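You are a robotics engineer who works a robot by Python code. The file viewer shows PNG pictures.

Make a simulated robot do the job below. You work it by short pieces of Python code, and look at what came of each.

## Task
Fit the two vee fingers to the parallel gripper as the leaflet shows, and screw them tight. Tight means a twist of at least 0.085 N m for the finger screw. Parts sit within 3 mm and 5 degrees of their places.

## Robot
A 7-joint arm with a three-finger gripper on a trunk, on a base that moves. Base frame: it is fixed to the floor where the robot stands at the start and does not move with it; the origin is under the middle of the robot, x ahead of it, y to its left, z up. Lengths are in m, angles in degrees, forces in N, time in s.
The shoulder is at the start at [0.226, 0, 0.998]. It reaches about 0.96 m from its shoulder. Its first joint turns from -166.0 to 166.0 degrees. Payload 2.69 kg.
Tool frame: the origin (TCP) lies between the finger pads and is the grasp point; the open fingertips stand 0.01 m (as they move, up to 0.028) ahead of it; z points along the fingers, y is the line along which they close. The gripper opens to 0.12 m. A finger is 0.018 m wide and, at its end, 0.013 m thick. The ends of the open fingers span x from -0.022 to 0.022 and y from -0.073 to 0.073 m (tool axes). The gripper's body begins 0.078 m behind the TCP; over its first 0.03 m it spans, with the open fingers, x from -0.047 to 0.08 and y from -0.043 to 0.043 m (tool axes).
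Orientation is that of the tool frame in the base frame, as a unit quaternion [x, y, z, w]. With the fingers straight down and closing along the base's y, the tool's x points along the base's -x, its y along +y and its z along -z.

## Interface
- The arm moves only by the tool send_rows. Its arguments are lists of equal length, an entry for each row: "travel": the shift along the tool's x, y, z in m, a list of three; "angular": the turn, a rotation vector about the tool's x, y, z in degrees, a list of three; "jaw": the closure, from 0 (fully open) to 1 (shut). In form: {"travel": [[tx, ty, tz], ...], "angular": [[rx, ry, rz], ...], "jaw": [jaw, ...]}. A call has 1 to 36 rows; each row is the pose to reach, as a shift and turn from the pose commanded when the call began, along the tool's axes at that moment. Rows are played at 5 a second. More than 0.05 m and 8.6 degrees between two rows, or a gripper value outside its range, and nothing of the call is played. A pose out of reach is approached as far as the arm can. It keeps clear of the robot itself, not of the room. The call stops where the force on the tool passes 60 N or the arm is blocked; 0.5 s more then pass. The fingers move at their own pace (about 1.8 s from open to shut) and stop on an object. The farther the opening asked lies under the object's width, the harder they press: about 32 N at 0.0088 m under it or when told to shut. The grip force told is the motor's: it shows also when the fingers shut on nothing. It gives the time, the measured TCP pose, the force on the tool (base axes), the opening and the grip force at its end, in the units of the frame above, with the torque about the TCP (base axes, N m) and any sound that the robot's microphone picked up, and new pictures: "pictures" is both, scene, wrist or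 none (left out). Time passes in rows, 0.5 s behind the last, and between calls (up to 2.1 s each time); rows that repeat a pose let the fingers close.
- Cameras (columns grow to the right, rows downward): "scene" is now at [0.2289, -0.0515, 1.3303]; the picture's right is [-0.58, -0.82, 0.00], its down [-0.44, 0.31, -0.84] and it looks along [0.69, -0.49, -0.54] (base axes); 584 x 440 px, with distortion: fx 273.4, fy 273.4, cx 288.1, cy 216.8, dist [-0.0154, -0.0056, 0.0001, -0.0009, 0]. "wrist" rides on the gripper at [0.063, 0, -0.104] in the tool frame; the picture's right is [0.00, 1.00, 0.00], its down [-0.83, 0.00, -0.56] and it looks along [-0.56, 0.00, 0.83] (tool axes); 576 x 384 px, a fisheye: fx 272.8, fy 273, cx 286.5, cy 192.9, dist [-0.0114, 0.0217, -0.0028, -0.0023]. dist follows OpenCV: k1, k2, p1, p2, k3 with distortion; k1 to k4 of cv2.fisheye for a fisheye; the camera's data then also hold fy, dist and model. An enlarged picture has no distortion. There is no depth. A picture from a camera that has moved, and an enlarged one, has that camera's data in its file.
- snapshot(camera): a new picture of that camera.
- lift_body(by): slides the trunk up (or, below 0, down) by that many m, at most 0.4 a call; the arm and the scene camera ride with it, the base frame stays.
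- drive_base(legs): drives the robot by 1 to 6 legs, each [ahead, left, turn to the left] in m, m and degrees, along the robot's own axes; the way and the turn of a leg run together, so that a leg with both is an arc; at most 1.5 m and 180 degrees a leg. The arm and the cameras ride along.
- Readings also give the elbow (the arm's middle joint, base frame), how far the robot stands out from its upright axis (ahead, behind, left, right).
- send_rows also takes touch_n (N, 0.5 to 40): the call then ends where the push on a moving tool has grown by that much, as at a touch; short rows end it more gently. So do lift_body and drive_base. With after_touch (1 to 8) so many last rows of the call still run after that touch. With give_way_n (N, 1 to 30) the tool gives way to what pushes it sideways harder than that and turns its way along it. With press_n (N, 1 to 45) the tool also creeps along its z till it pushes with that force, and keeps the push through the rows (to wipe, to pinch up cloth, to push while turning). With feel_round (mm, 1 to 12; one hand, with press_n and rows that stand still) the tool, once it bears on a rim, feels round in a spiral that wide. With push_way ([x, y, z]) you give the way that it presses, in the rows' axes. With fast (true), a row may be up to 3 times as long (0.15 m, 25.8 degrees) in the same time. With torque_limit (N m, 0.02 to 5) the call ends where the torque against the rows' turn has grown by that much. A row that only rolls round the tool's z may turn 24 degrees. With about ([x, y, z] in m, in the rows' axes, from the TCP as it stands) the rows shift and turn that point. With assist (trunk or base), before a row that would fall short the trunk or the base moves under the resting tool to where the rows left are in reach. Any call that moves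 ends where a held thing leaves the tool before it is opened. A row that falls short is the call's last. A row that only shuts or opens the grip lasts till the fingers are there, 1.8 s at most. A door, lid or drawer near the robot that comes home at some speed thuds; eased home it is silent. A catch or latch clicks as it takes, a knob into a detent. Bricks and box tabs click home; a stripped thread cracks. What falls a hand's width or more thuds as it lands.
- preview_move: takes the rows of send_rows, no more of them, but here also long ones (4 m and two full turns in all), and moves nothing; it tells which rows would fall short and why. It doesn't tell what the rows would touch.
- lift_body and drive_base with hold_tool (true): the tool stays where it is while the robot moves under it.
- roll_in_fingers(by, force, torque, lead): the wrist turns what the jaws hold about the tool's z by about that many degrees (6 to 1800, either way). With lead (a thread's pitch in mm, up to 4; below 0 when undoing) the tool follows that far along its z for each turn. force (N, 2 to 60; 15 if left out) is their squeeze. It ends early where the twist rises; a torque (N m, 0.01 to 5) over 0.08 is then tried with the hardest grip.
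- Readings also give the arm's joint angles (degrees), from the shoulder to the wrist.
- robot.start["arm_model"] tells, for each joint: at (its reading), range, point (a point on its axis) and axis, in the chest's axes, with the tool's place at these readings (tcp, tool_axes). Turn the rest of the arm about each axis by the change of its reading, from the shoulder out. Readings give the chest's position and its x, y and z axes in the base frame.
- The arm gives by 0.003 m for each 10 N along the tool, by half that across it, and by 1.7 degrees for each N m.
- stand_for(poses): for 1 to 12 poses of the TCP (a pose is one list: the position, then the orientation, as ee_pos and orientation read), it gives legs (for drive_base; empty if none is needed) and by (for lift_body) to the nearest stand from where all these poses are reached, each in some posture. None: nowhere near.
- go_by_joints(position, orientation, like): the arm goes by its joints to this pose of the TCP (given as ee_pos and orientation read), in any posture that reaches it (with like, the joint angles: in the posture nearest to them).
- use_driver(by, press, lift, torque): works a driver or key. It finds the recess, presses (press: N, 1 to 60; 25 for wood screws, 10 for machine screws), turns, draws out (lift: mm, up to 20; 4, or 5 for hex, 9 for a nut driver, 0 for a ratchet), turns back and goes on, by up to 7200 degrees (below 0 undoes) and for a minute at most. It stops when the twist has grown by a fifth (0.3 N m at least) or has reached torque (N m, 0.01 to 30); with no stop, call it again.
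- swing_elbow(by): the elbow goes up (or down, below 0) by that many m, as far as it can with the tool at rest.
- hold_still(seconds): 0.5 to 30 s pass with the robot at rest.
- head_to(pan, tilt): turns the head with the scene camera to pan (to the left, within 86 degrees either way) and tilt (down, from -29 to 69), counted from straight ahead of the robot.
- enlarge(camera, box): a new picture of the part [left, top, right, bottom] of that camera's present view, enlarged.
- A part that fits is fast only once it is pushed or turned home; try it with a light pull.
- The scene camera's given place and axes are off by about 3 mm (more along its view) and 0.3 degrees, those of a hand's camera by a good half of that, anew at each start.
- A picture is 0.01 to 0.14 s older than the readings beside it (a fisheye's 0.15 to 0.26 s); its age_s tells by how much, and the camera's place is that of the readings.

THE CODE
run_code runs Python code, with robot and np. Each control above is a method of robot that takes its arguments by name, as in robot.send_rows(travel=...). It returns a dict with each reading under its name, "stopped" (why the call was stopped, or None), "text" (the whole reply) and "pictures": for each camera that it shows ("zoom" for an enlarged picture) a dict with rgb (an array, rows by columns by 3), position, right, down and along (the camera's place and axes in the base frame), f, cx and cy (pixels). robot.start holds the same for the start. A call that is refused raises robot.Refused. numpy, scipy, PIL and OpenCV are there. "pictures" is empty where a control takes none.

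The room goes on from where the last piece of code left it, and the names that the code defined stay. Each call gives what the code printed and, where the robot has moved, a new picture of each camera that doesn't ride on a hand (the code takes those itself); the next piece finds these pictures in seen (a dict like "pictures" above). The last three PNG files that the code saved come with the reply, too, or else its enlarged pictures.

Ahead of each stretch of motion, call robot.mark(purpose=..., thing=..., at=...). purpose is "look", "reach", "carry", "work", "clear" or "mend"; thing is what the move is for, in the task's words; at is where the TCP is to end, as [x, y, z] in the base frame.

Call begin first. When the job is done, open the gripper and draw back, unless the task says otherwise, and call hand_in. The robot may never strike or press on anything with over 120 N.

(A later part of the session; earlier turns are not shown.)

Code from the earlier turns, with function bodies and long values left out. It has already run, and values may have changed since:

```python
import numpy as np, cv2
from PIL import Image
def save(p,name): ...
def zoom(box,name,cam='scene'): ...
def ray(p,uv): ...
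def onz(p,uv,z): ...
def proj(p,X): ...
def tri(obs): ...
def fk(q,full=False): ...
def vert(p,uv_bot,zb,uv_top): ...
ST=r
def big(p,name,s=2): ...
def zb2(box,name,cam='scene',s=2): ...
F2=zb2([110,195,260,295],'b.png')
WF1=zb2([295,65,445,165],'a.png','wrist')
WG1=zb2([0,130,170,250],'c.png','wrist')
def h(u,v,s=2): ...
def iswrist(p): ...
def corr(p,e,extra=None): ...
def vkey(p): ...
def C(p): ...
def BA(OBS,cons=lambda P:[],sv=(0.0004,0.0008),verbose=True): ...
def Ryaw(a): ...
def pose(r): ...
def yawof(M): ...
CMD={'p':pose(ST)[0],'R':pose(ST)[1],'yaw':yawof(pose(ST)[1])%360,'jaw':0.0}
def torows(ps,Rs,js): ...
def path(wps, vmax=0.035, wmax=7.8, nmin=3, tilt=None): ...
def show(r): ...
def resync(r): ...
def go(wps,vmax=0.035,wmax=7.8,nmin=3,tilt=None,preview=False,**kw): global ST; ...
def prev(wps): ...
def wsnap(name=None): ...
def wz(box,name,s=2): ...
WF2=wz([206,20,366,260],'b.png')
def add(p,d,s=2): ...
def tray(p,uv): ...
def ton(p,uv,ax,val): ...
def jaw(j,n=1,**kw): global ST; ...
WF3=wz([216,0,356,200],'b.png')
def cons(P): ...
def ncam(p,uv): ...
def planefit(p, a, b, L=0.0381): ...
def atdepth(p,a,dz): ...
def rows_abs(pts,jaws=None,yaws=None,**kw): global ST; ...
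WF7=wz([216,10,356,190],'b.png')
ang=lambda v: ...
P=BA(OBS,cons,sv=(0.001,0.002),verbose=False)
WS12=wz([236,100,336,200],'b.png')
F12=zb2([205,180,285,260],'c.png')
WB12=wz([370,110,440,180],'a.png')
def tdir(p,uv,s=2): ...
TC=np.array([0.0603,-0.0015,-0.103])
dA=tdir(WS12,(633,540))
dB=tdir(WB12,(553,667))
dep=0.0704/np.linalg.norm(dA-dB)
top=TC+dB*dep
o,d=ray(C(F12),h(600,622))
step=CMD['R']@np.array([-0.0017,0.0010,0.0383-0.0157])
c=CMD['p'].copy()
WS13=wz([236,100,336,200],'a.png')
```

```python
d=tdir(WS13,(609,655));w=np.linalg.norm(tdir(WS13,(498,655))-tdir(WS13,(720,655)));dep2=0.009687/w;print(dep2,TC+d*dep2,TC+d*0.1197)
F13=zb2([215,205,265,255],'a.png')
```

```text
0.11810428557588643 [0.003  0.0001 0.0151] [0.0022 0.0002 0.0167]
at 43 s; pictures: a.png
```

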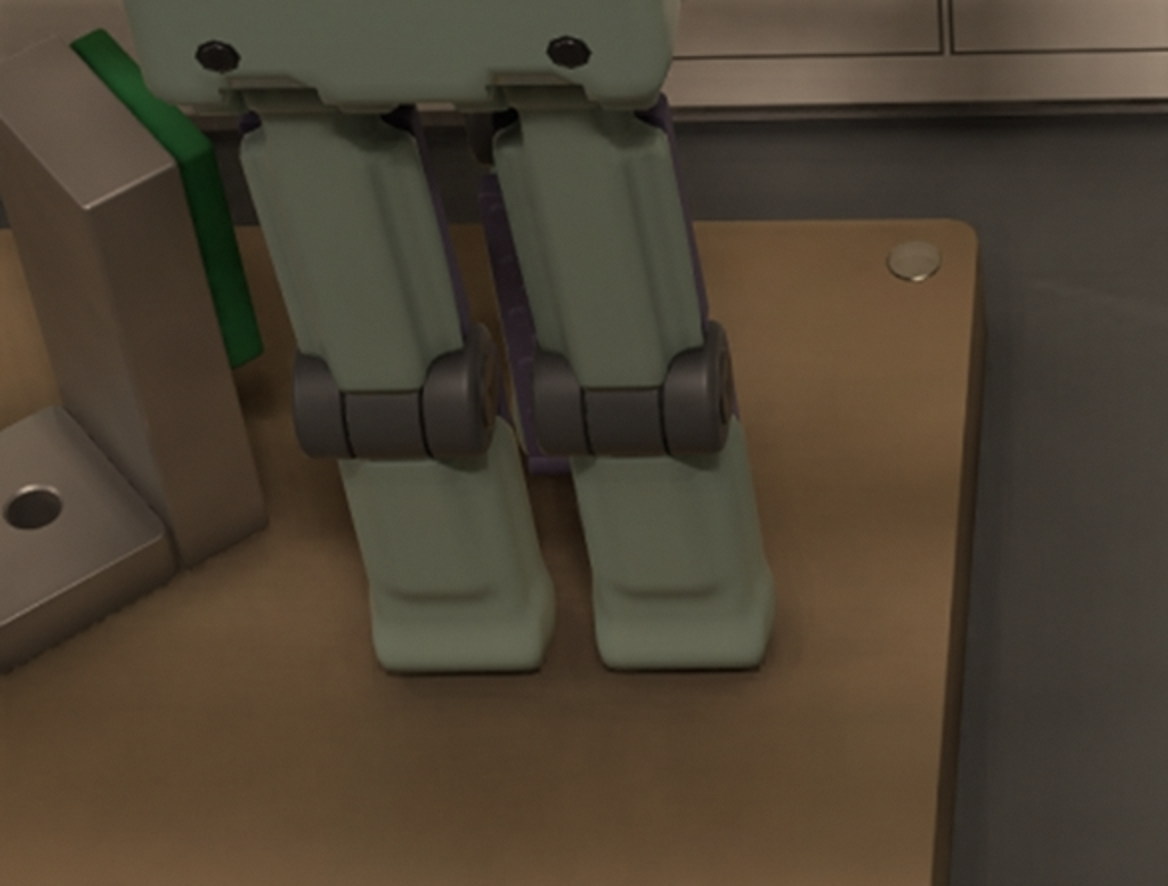

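```python
zb=0.8682
for p,uv in ((F2,(1155,250)),(F12,(735,440)),(F13,(914,261))): print('ref',onz(C(p),h(*uv),zb))
print('screw',onz(C(F2),h(1028,344),0.8788),onz(C(F2),h(1031,369),zb))
for uv in ((380,668),(541,668),(600,666),(762,666)): print(onz(C(F13),h(*uv),zb))
for uv in ((406,620),(510,620),(547,618),(652,618)): print(onz(C(F12),h(*uv),zb+0.0225))
```

```text
ref [ 0.9028 -0.3606  0.8682]
ref [ 0.9036 -0.3613  0.8682]
ref [ 0.9038 -0.3613  0.8682]
screw [ 0.8568 -0.3293  0.8788] [ 0.8569 -0.3289  0.8682]
[ 0.8372 -0.302   0.8682]
[ 0.8368 -0.3211  0.8682]
[ 0.837  -0.3281  0.8682]
[ 0.8367 -0.3473  0.8682]
[ 0.8361 -0.3065  0.8907]
[ 0.8358 -0.3256  0.8907]
[ 0.8361 -0.3324  0.8907]
[ 0.8358 -0.3518  0.8907]
at 43 s; pictures: none, as the robot has not moved
```

```python
TC=np.array([0.0627,-0.0015,-0.103])
CMD['p']=np.array([0.8565,-0.3247,0.8958])
c=CMD['p'].copy()
r=rows_abs([c+[0,-0.0015,0.0018],c+[0.0003,-0.0038,0.0025],c+[0.0003,-0.0046,0.0025]],jaws=[.84,.85,.86])
WS14=wz([236,100,336,200],'a.png')
F14=zb2([215,205,265,255],'b.png')
```

```text
t 43.4 pos [ 0.8562 -0.3312  0.8975] yaw -90.16 z-axis [ 0.0014 -0.0014 -1.    ] F [-0.3, 0.0, -0.3] M [-0.03, 0.0, -0.01] open 0.0168 grip 0.1 q [-74.7, 102.4, 76.0, 117.8, 72.4, 96.1, 43.8] stopped None
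joints allow a turn about the tool's z of: [130.0, -100.0]
cmd [ 0.8568 -0.3293  0.8983] err mm [-0.6 -1.9 -0.8]
at 43 s; pictures: scene, a.png, b.png
```

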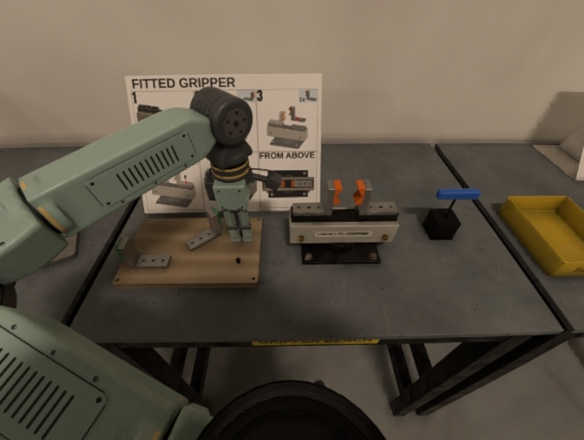

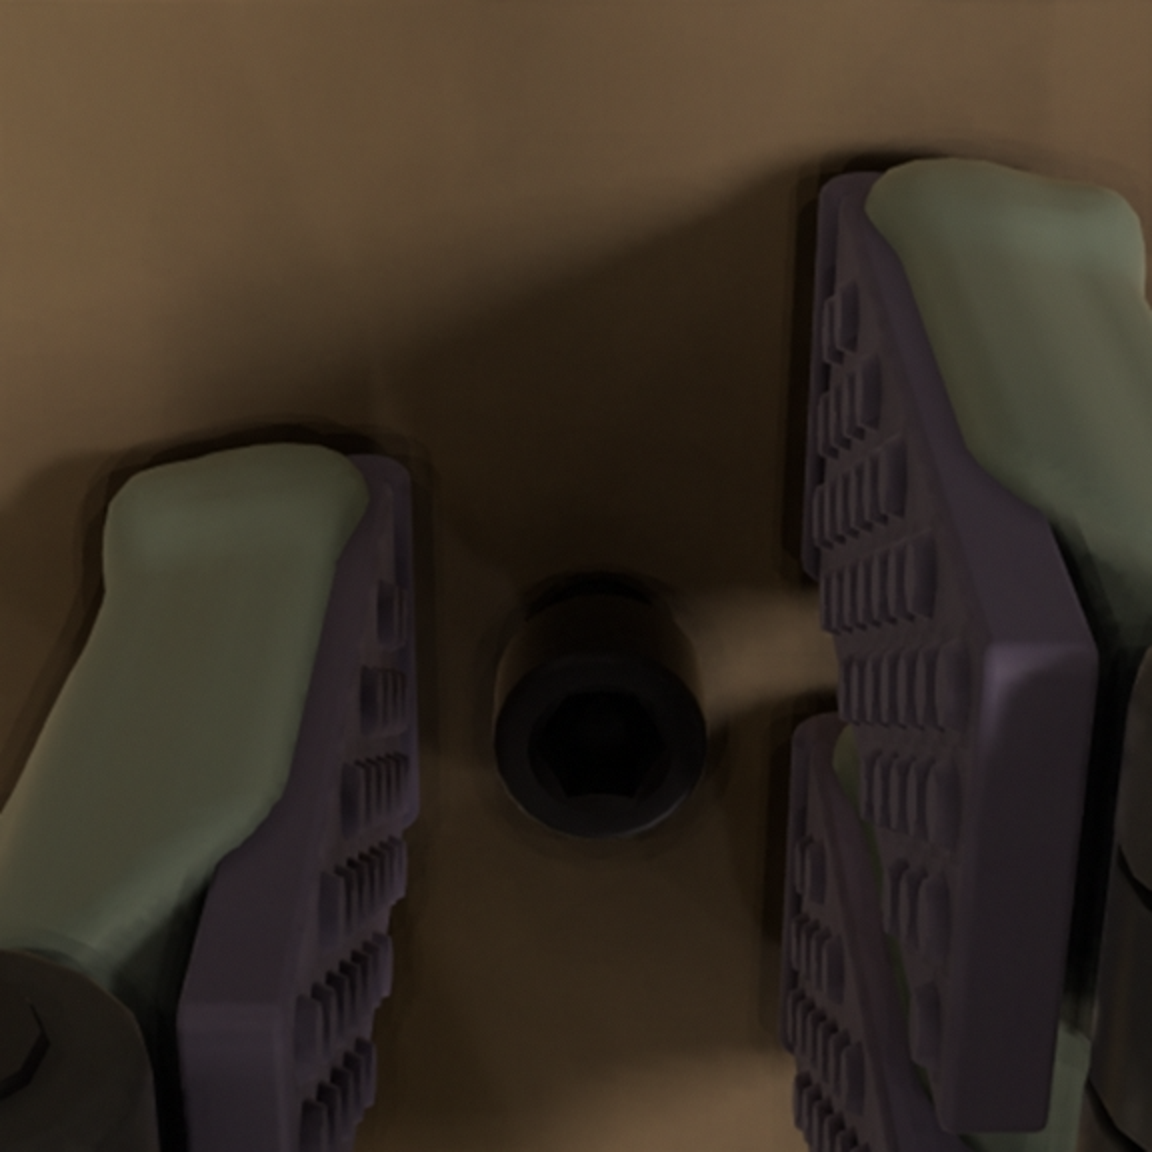

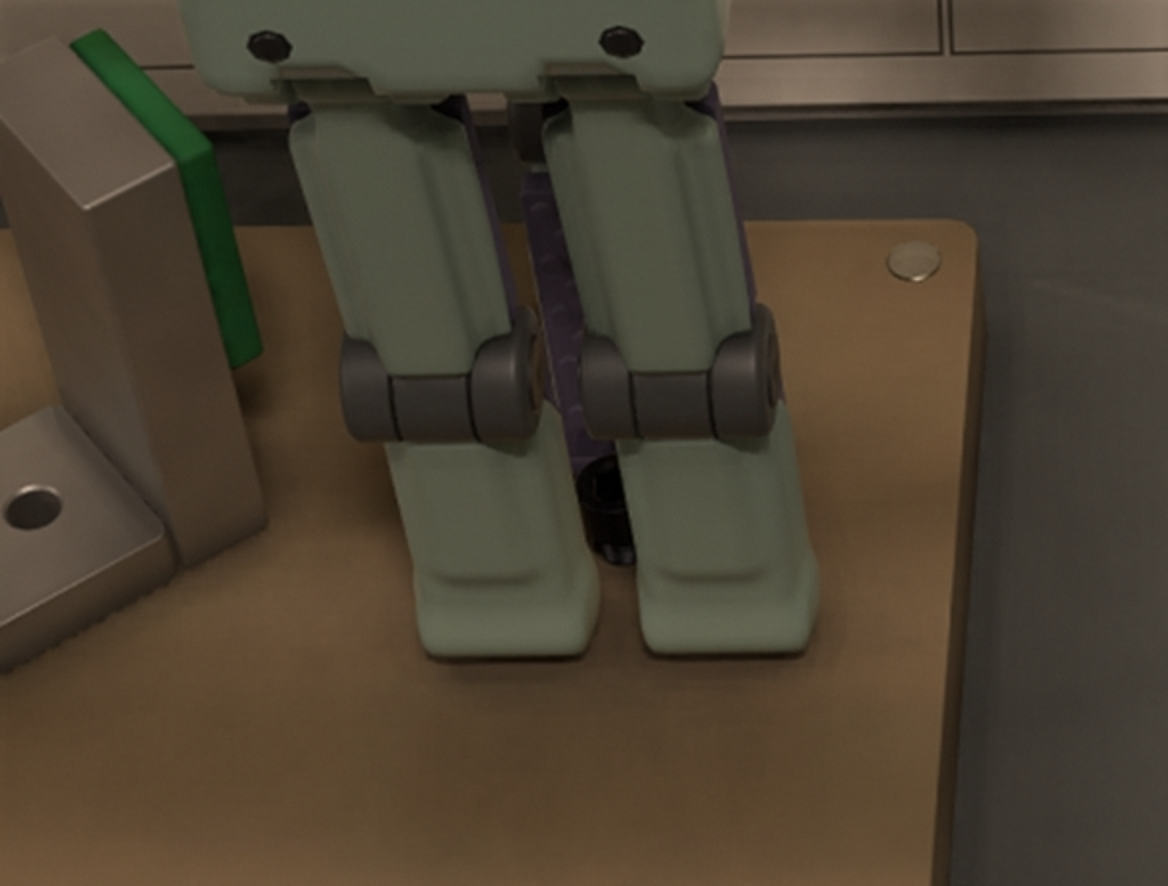

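```python
d=tdir(WS14,(600,746));w=np.linalg.norm(tdir(WS14,(494,746))-tdir(WS14,(707,746)));dep2=0.009687/w;print(dep2,TC+d*dep2,TC+d*0.1215)
print([onz(C(F14),h(*uv),zb+0.0015)[1] for uv in ((424,653),(586,653),(645,650),(808,650))])
r=jaw(0.975)
WS15=wz([236,100,336,200],'a.png')
```

```text
0.12078938976405572 [-0.0004 -0.0002  0.0178] [-0.0008 -0.0002  0.0185]
[np.float64(-0.30738046867474), np.float64(-0.326590559453), np.float64(-0.3335409639396467), np.float64(-0.3528801574429904)]
t 44.6 pos [ 0.8567 -0.3312  0.8975] yaw -90.16 z-axis [ 0.0014 -0.0014 -1.    ] F [-0.4, 0.3, -0.4] M [-0.02, 0.03, 0.0] open 0.0064 grip 23.0 q [-74.7, 102.4, 76.0, 117.7, 72.4, 96.1, 43.8] stopped None
mean force: [0.14, 0.23, 0.06]
joints allow a turn about the tool's z of: [130.0, -100.0]
at 45 s; pictures: scene, a.png
```

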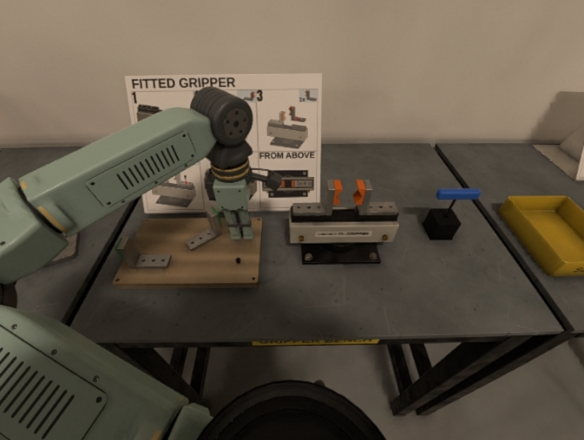

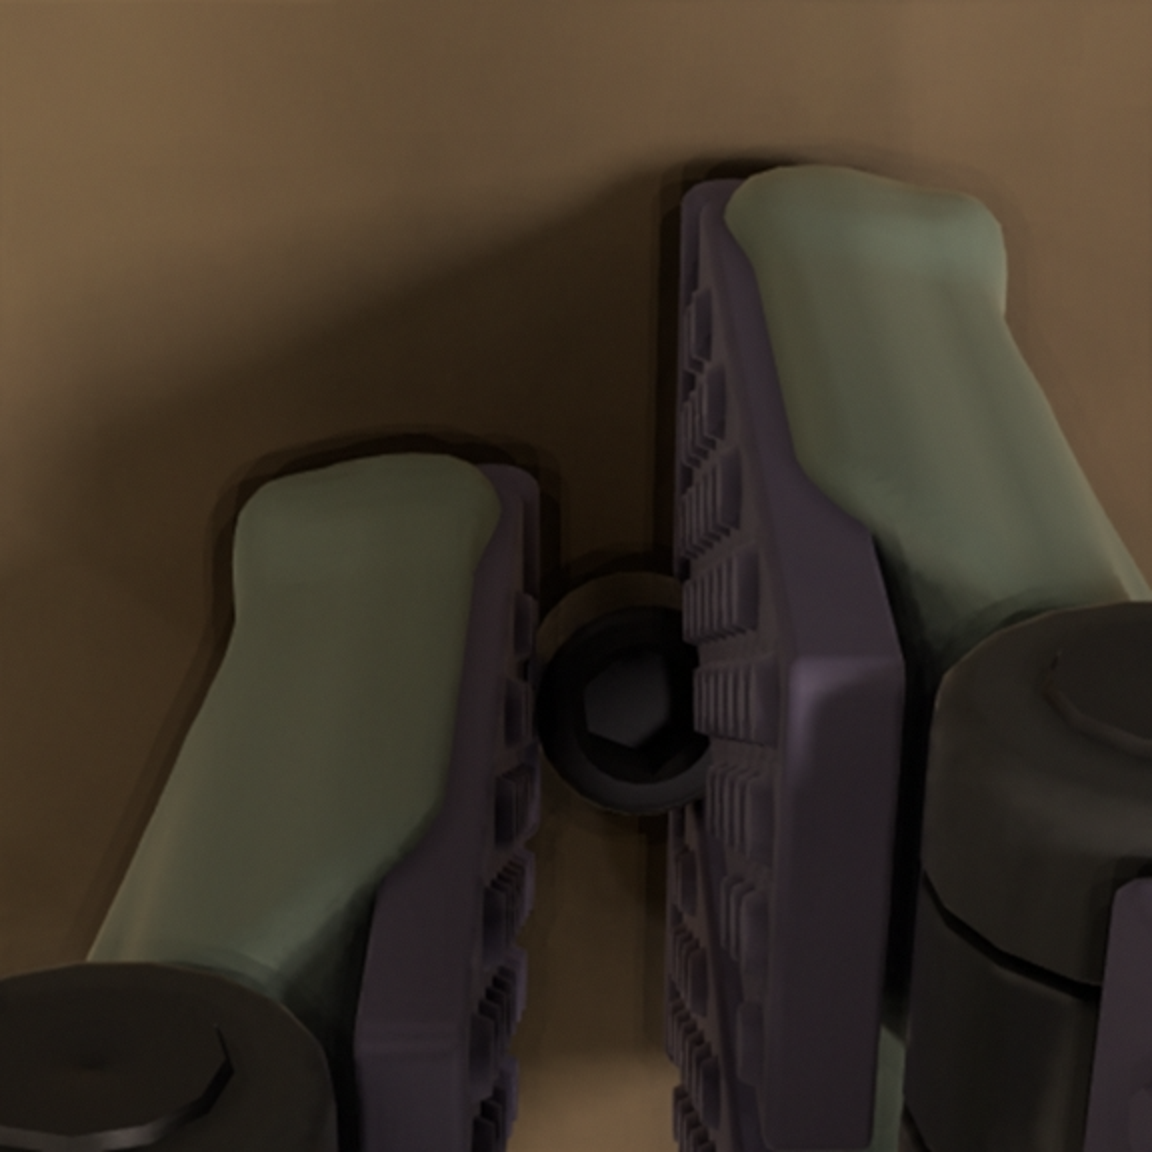

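```python
def wzg(box,name,cam='wrist',g=0.55):
    z=robot.enlarge(camera=cam,box=box)['pictures']['zoom']
    if cam=='wrist': z['_w']=True;z['_st']=ST
    a=(np.clip(z['rgb']/160.,0,1)**g*255).astype(np.uint8);im=Image.fromarray(a);im.resize((im.width*2,im.height*2),Image.BICUBIC).save(name);return z
WS16=wzg([262,130,322,190],'a.png')
F16=wzg([228,218,258,248],'b.png','scene')
a=(np.clip(WS14['rgb']/160.,0,1)**0.55*255).astype(np.uint8);Image.fromarray(a[230:480,180:430]).resize((1000,1000),Image.BICUBIC).save('c.png')
```

```text
at 45 s; pictures: a.png, b.png, c.png
```

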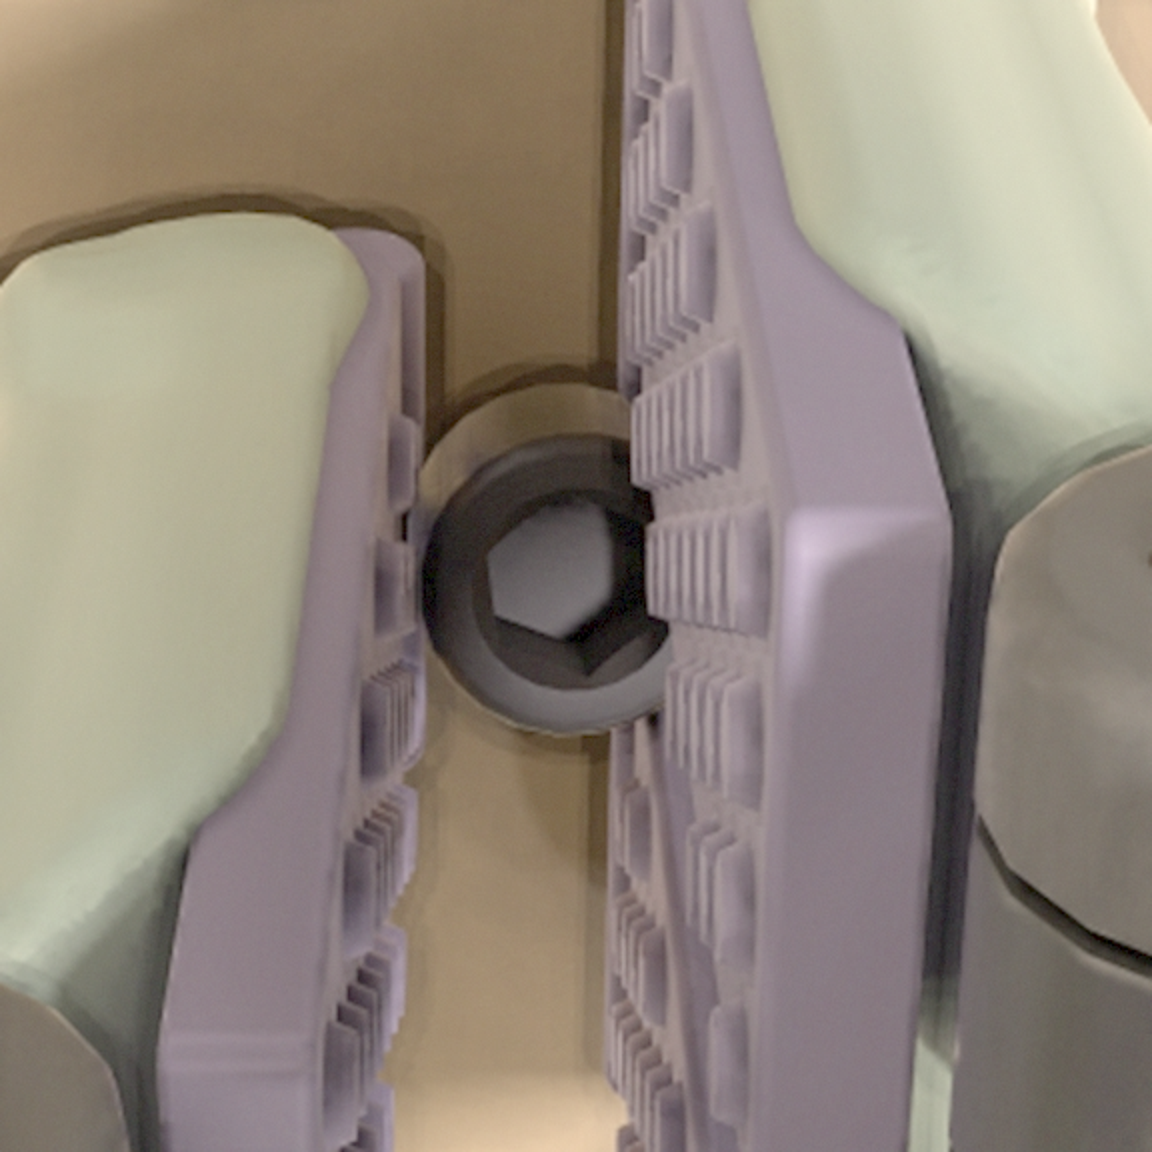

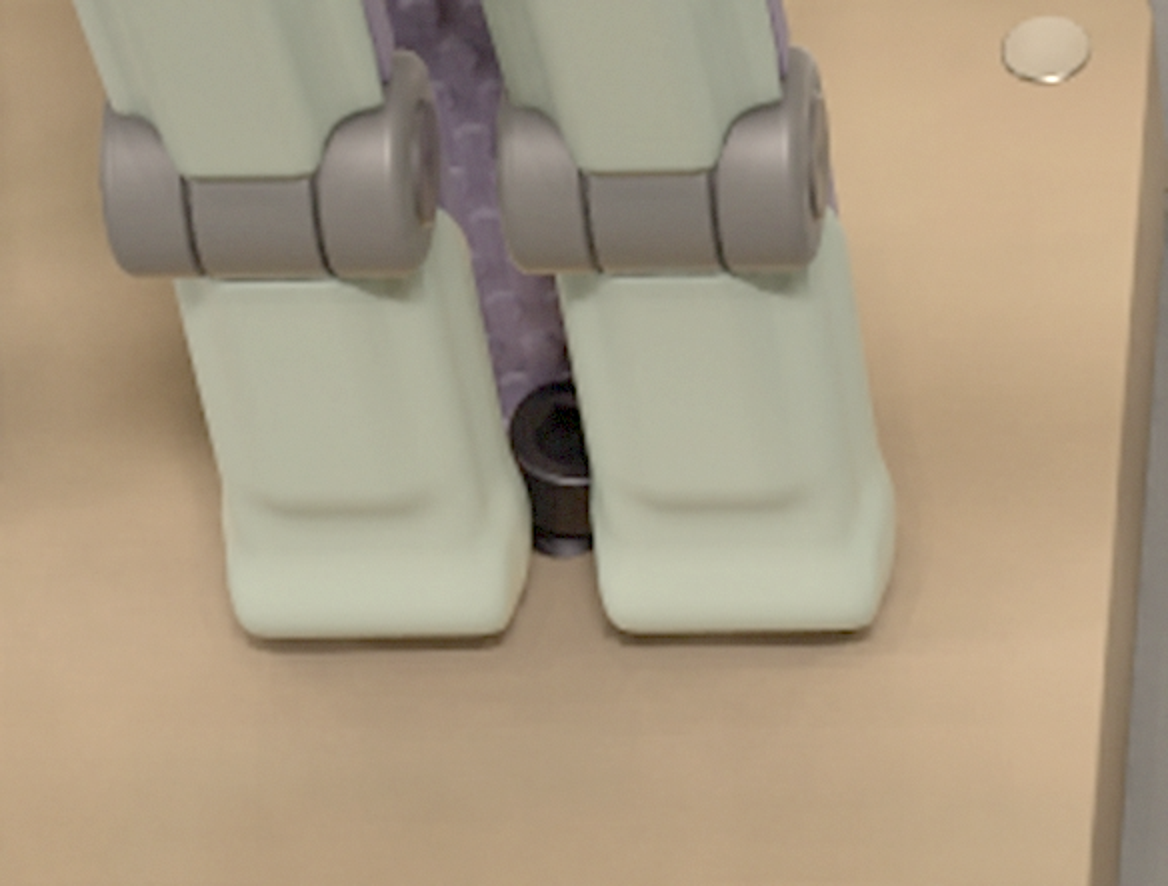

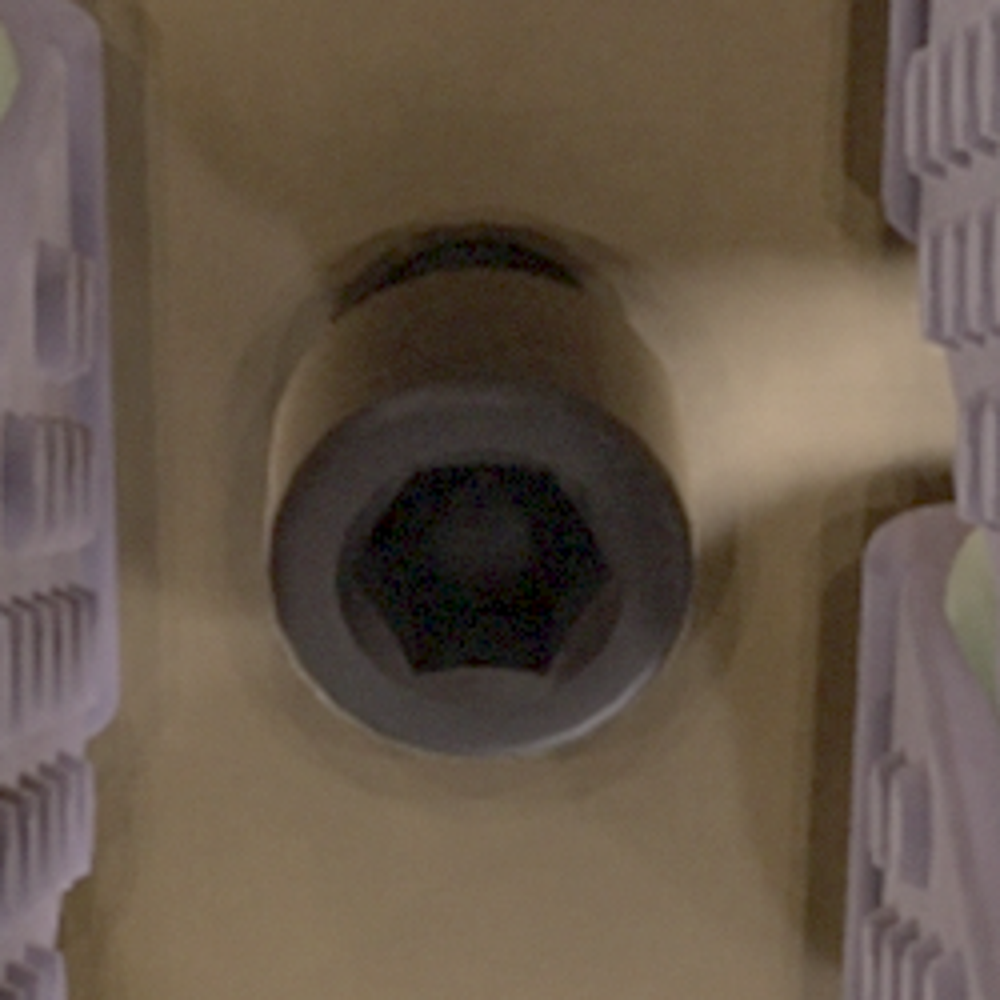

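```python
robot.mark(purpose='mend',thing='first finger screw, gripped askew',at=[0.858,-0.329,0.898])
c=CMD['p'].copy()
r=rows_abs([c,c+[0.0008,0.0005,0],c+[0.0016,0.001,0],c+[0.0016,0.001,0]],jaws=[.885]*4)
WS17=wzg([262,130,322,190],'a.png')
F17=wzg([228,218,258,248],'b.png','scene')
```

```text
t 45.8 pos [ 0.8585 -0.3294  0.8978] yaw -90.16 z-axis [ 0.0014 -0.0014 -1.    ] F [-0.3, 0.3, 0.3] M [0.01, -0.03, 0.02] open 0.0139 grip 0.0 q [-74.6, 102.4, 76.1, 117.4, 72.5, 96.2, 44.0] stopped None
joints allow a turn about the tool's z of: [130.0, -100.0]
cmd [ 0.8584 -0.3283  0.8983] err mm [ 0.1 -1.1 -0.5]
at 46 s; pictures: scene, a.png, b.png
```

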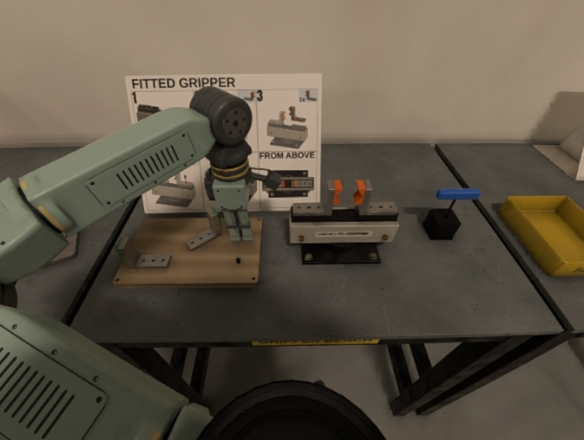

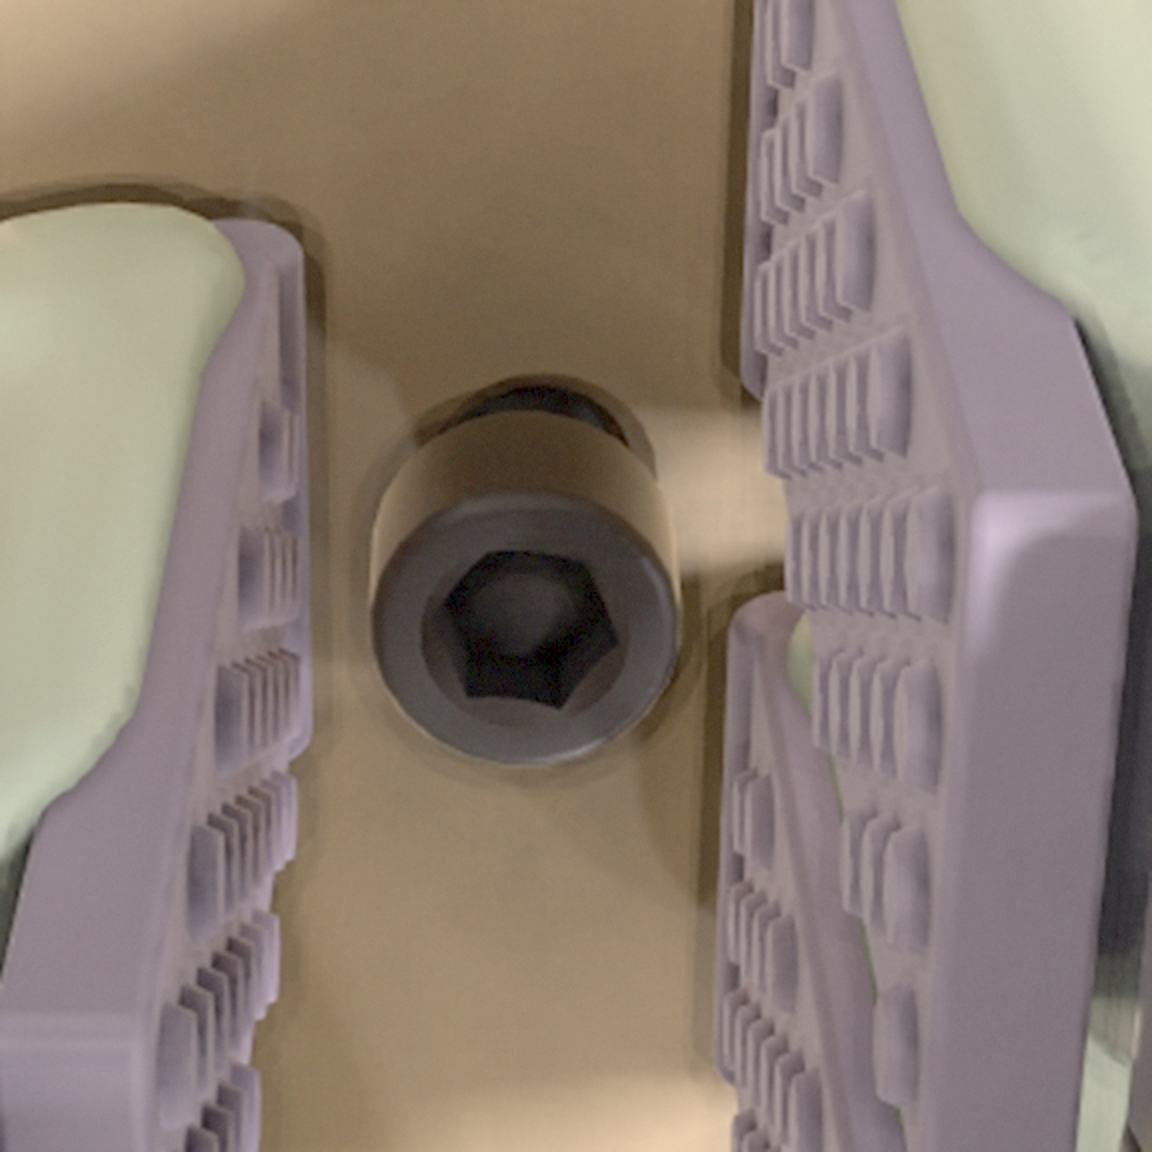

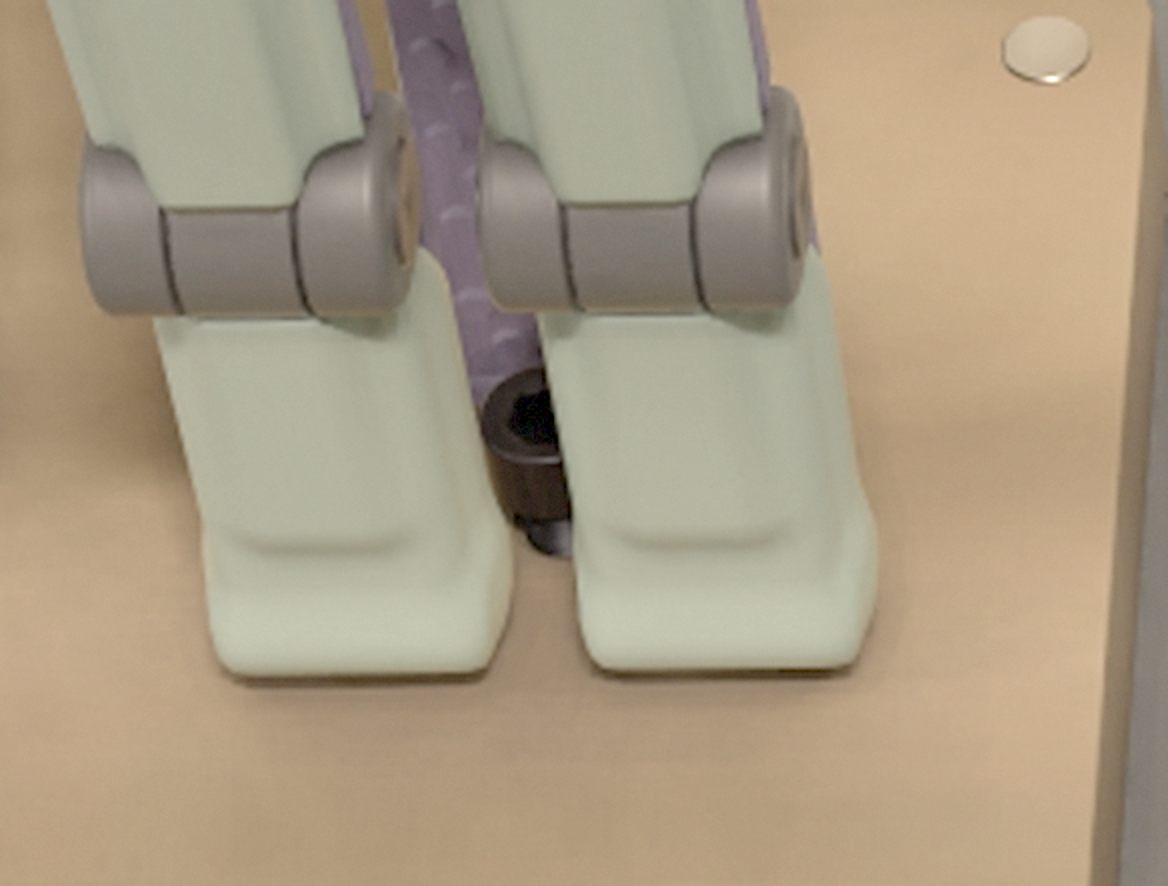

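```python
print(F17['f'],WS17['f'])
for p,tips,sc in ((F17,((222,668),(488,668),(592,664),(856,664)),(543,413)),(F16,((240,631),(505,631),(609,627),(873,627)),(572,430))):
    T=np.array([onz(C(p),h(*uv),zb+0.003) for uv in tips]);S=onz(C(p),h(*sc),0.8790);print(T[:,1],T[:,0].mean(),'mid',T[:,1].mean(),'screw',S,'tool x',T[:,1].mean()-S[1])
for p,uv in ((WS14,(600,746)),(WS16,(577,587)),(WS17,(526,630))):
    print(TC+tdir(p,uv)*0.1212)
```

```text
4033.0 2148.7
[-0.3069 -0.3258 -0.3332 -0.352 ] 0.8399348653938408 mid -0.3294701773186136 screw [ 0.8571 -0.3289  0.879 ] tool x -0.0005979581909760223
[-0.3077 -0.3266 -0.334  -0.3529] 0.8433632512811404 mid -0.3303151148442001 screw [ 0.8554 -0.3311  0.879 ] tool x 0.0007822191409138646
[-0.0007 -0.0002  0.0182]
[0.0011 0.0019 0.0182]
[-0.0005  0.0003  0.0182]
at 46 s; pictures: none, as the robot has not moved
```

```python
def warp_to(p,q):
    # resample picture p into q's pixel grid (same camera axes)
    s=q['f']/p['f'];A=np.array([[s,0,q['cx']-s*p['cx']],[0,s,q['cy']-s*p['cy']]])
    return cv2.warpAffine(p['rgb'],A,(q['rgb'].shape[1],q['rgb'].shape[0]),flags=cv2.INTER_CUBIC)
WA17=wz([180,60,330,110],'a.png')
W17=wsnap()
print(TC+tdir(WS14,(600.5,573))*0.132,TC+tdir(WS17,(540,375))*0.132)
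print(TC+tdir(WS12,(633,540))*0.1413)
g=lambda a:(np.clip(a/160.,0,1)**0.55*255).astype(np.uint8)
Image.fromarray(np.hstack([g(warp_to(WS14,WS17)),g(WS17['rgb'])])).save('b.png')
```

```text
[ 0.003  -0.0001  0.029 ] [0.0034 0.0008 0.029 ]
[0.0006 0.0016 0.0383]
at 46 s; pictures: a.png, b.png
```

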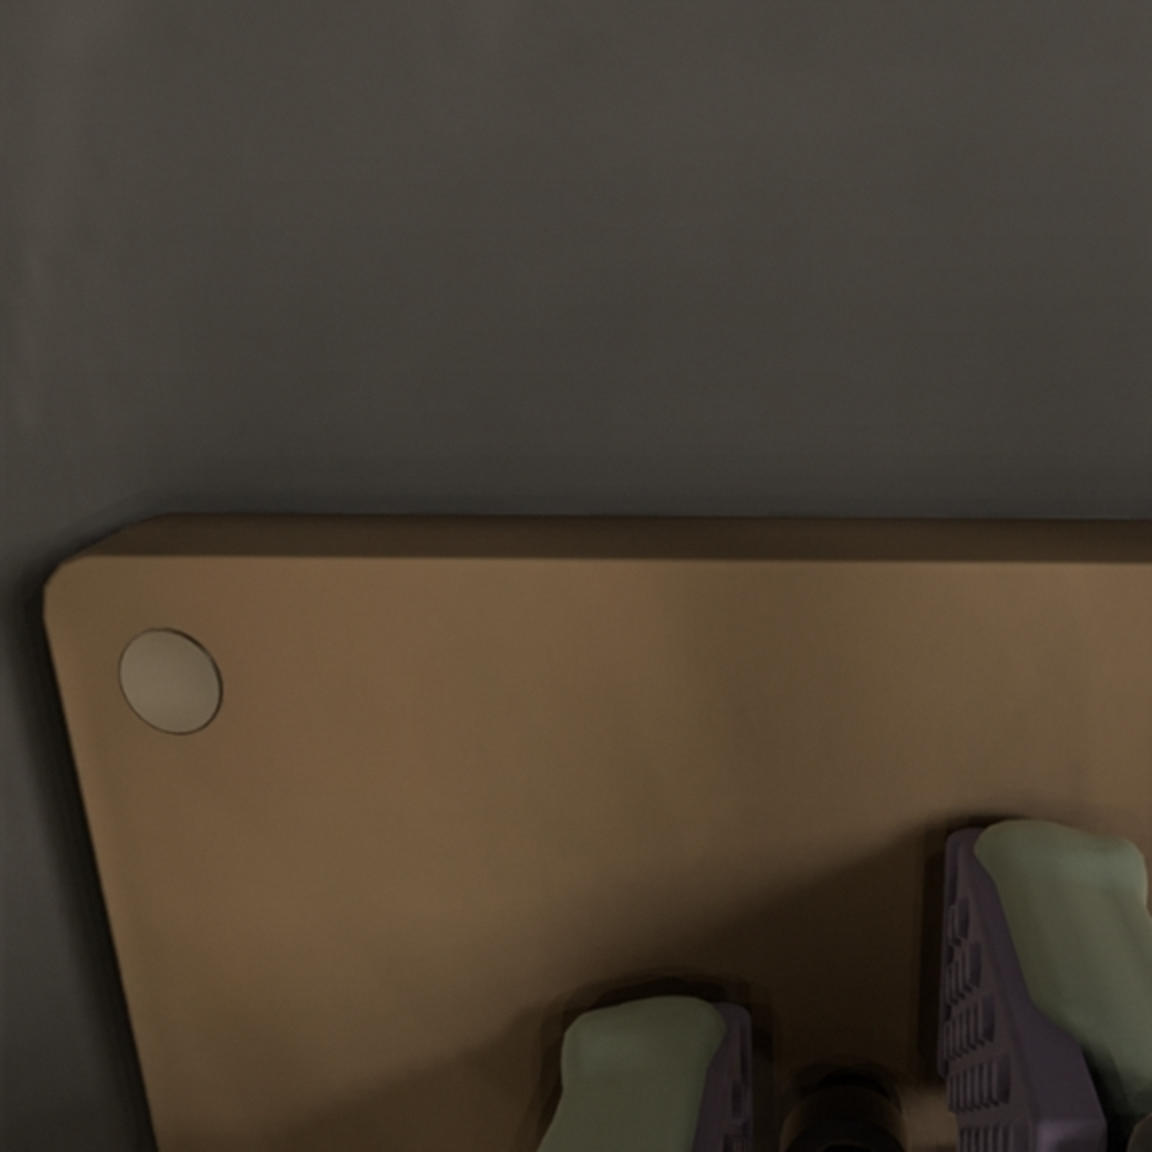

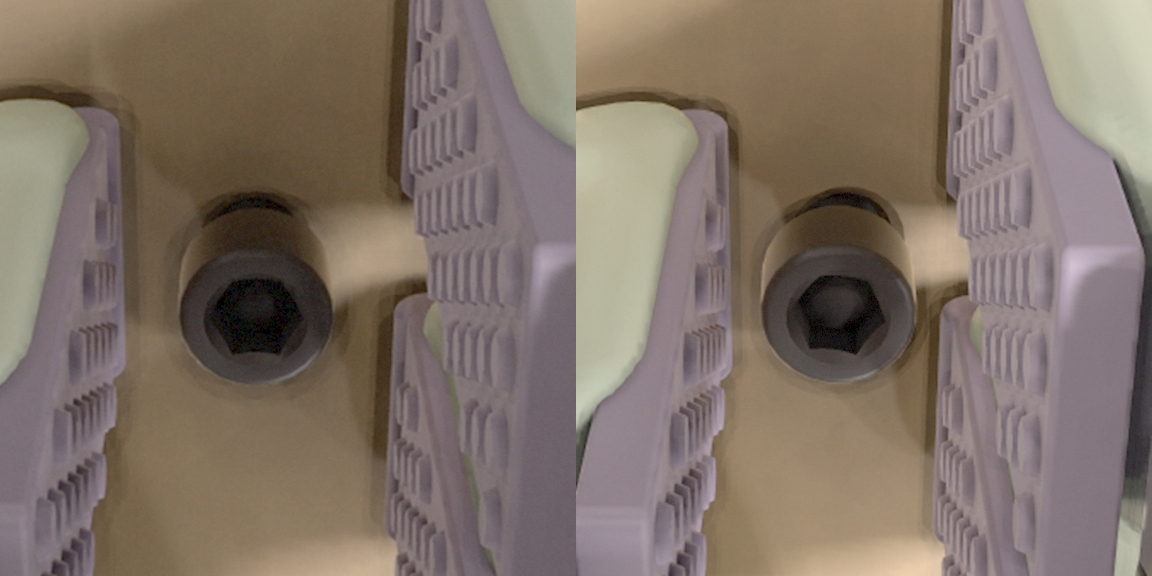

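```python
c=CMD['p'].copy()
r=rows_abs([c+[0.0007,0.00035,0],c+[0.0014,0.0007,0]],jaws=[.885]*2)
WS18=wzg([262,130,322,190],'a.png')
```

```text
t 46.3 pos [ 0.8582 -0.329   0.8972] yaw -90.16 z-axis [ 0.0014 -0.0014 -1.    ] F [-0.3, -0.1, -0.9] M [0.0, 0.07, 0.01] open 0.0139 grip 0.0 q [-74.6, 102.3, 76.1, 117.2, 72.6, 96.2, 44.2] stopped None
joints allow a turn about the tool's z of: [130.0, -100.0]
cmd [ 0.8598 -0.3276  0.8983] err mm [-1.6 -1.4 -1.1]
at 46 s; pictures: scene, a.png
```

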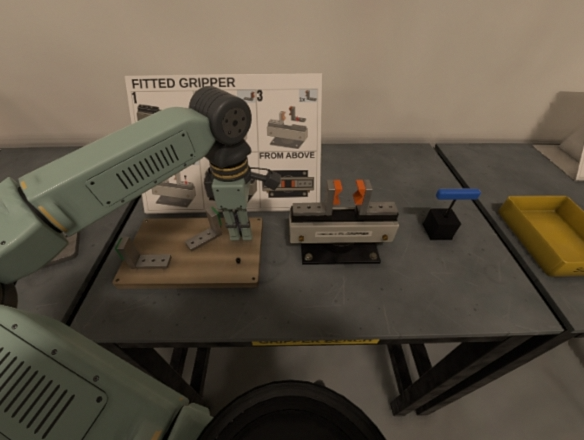

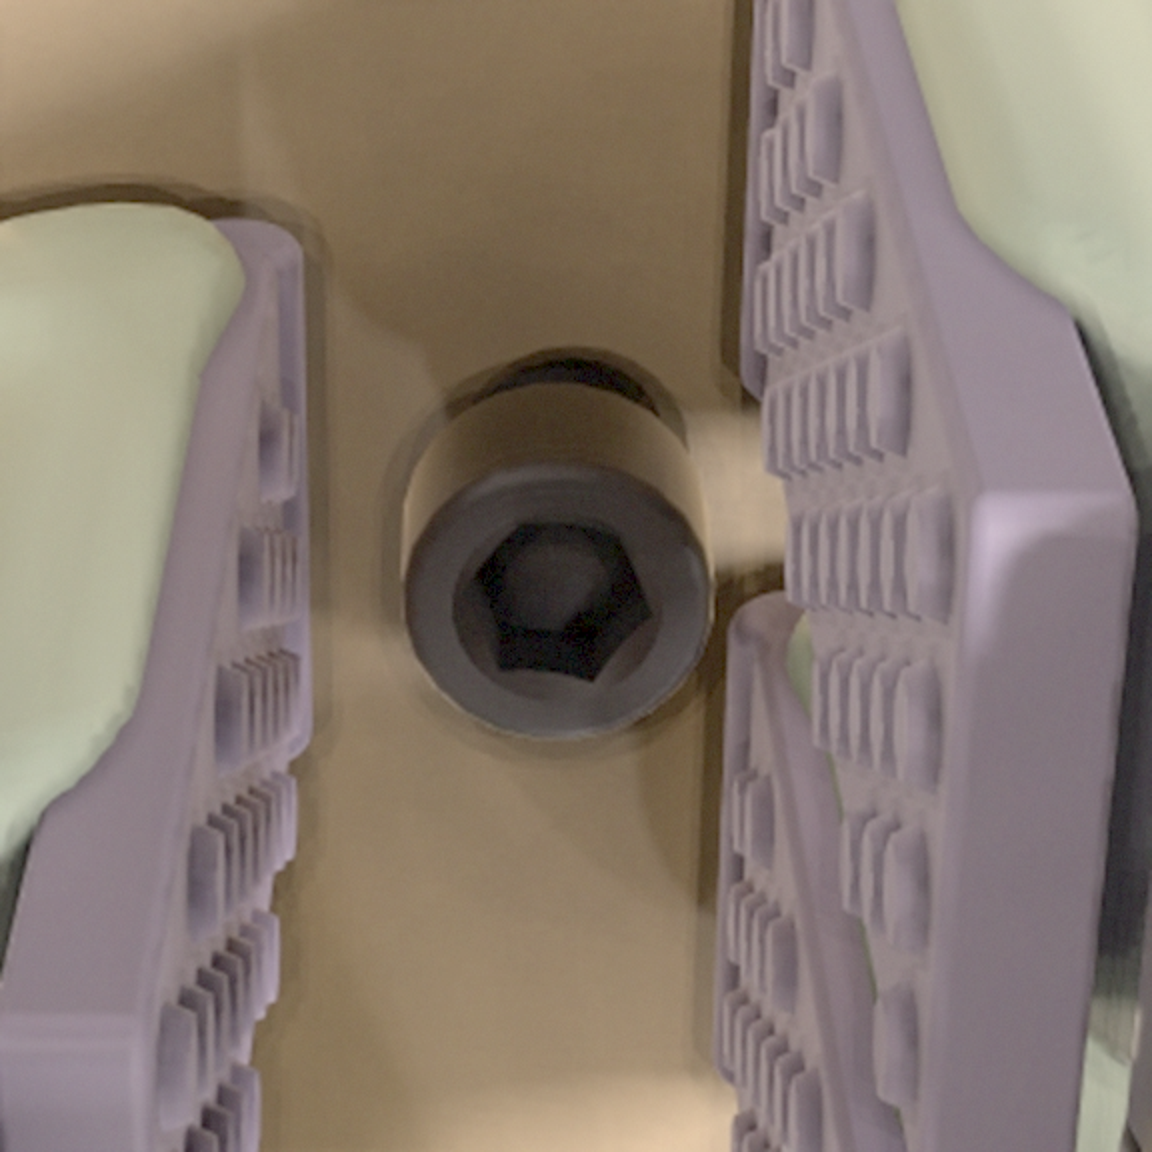

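```python
r=jaw(0.975)
WS19=wzg([262,130,322,190],'a.png')
F19=wzg([228,218,258,248],'b.png','scene')
```

```text
t 47.1 pos [ 0.858  -0.329   0.8971] yaw -90.16 z-axis [ 0.  0. -1.] F [0.1, 1.0, 0.2] M [-0.02, 0.01, -0.03] open 0.0071 grip 15.6 q [-74.6, 102.3, 76.1, 117.2, 72.5, 96.2, 44.2] stopped None
mean force: [-0.1, 0.04, 0.06]
joints allow a turn about the tool's z of: [130.0, -100.0]
at 47 s; pictures: scene, a.png, b.png
```

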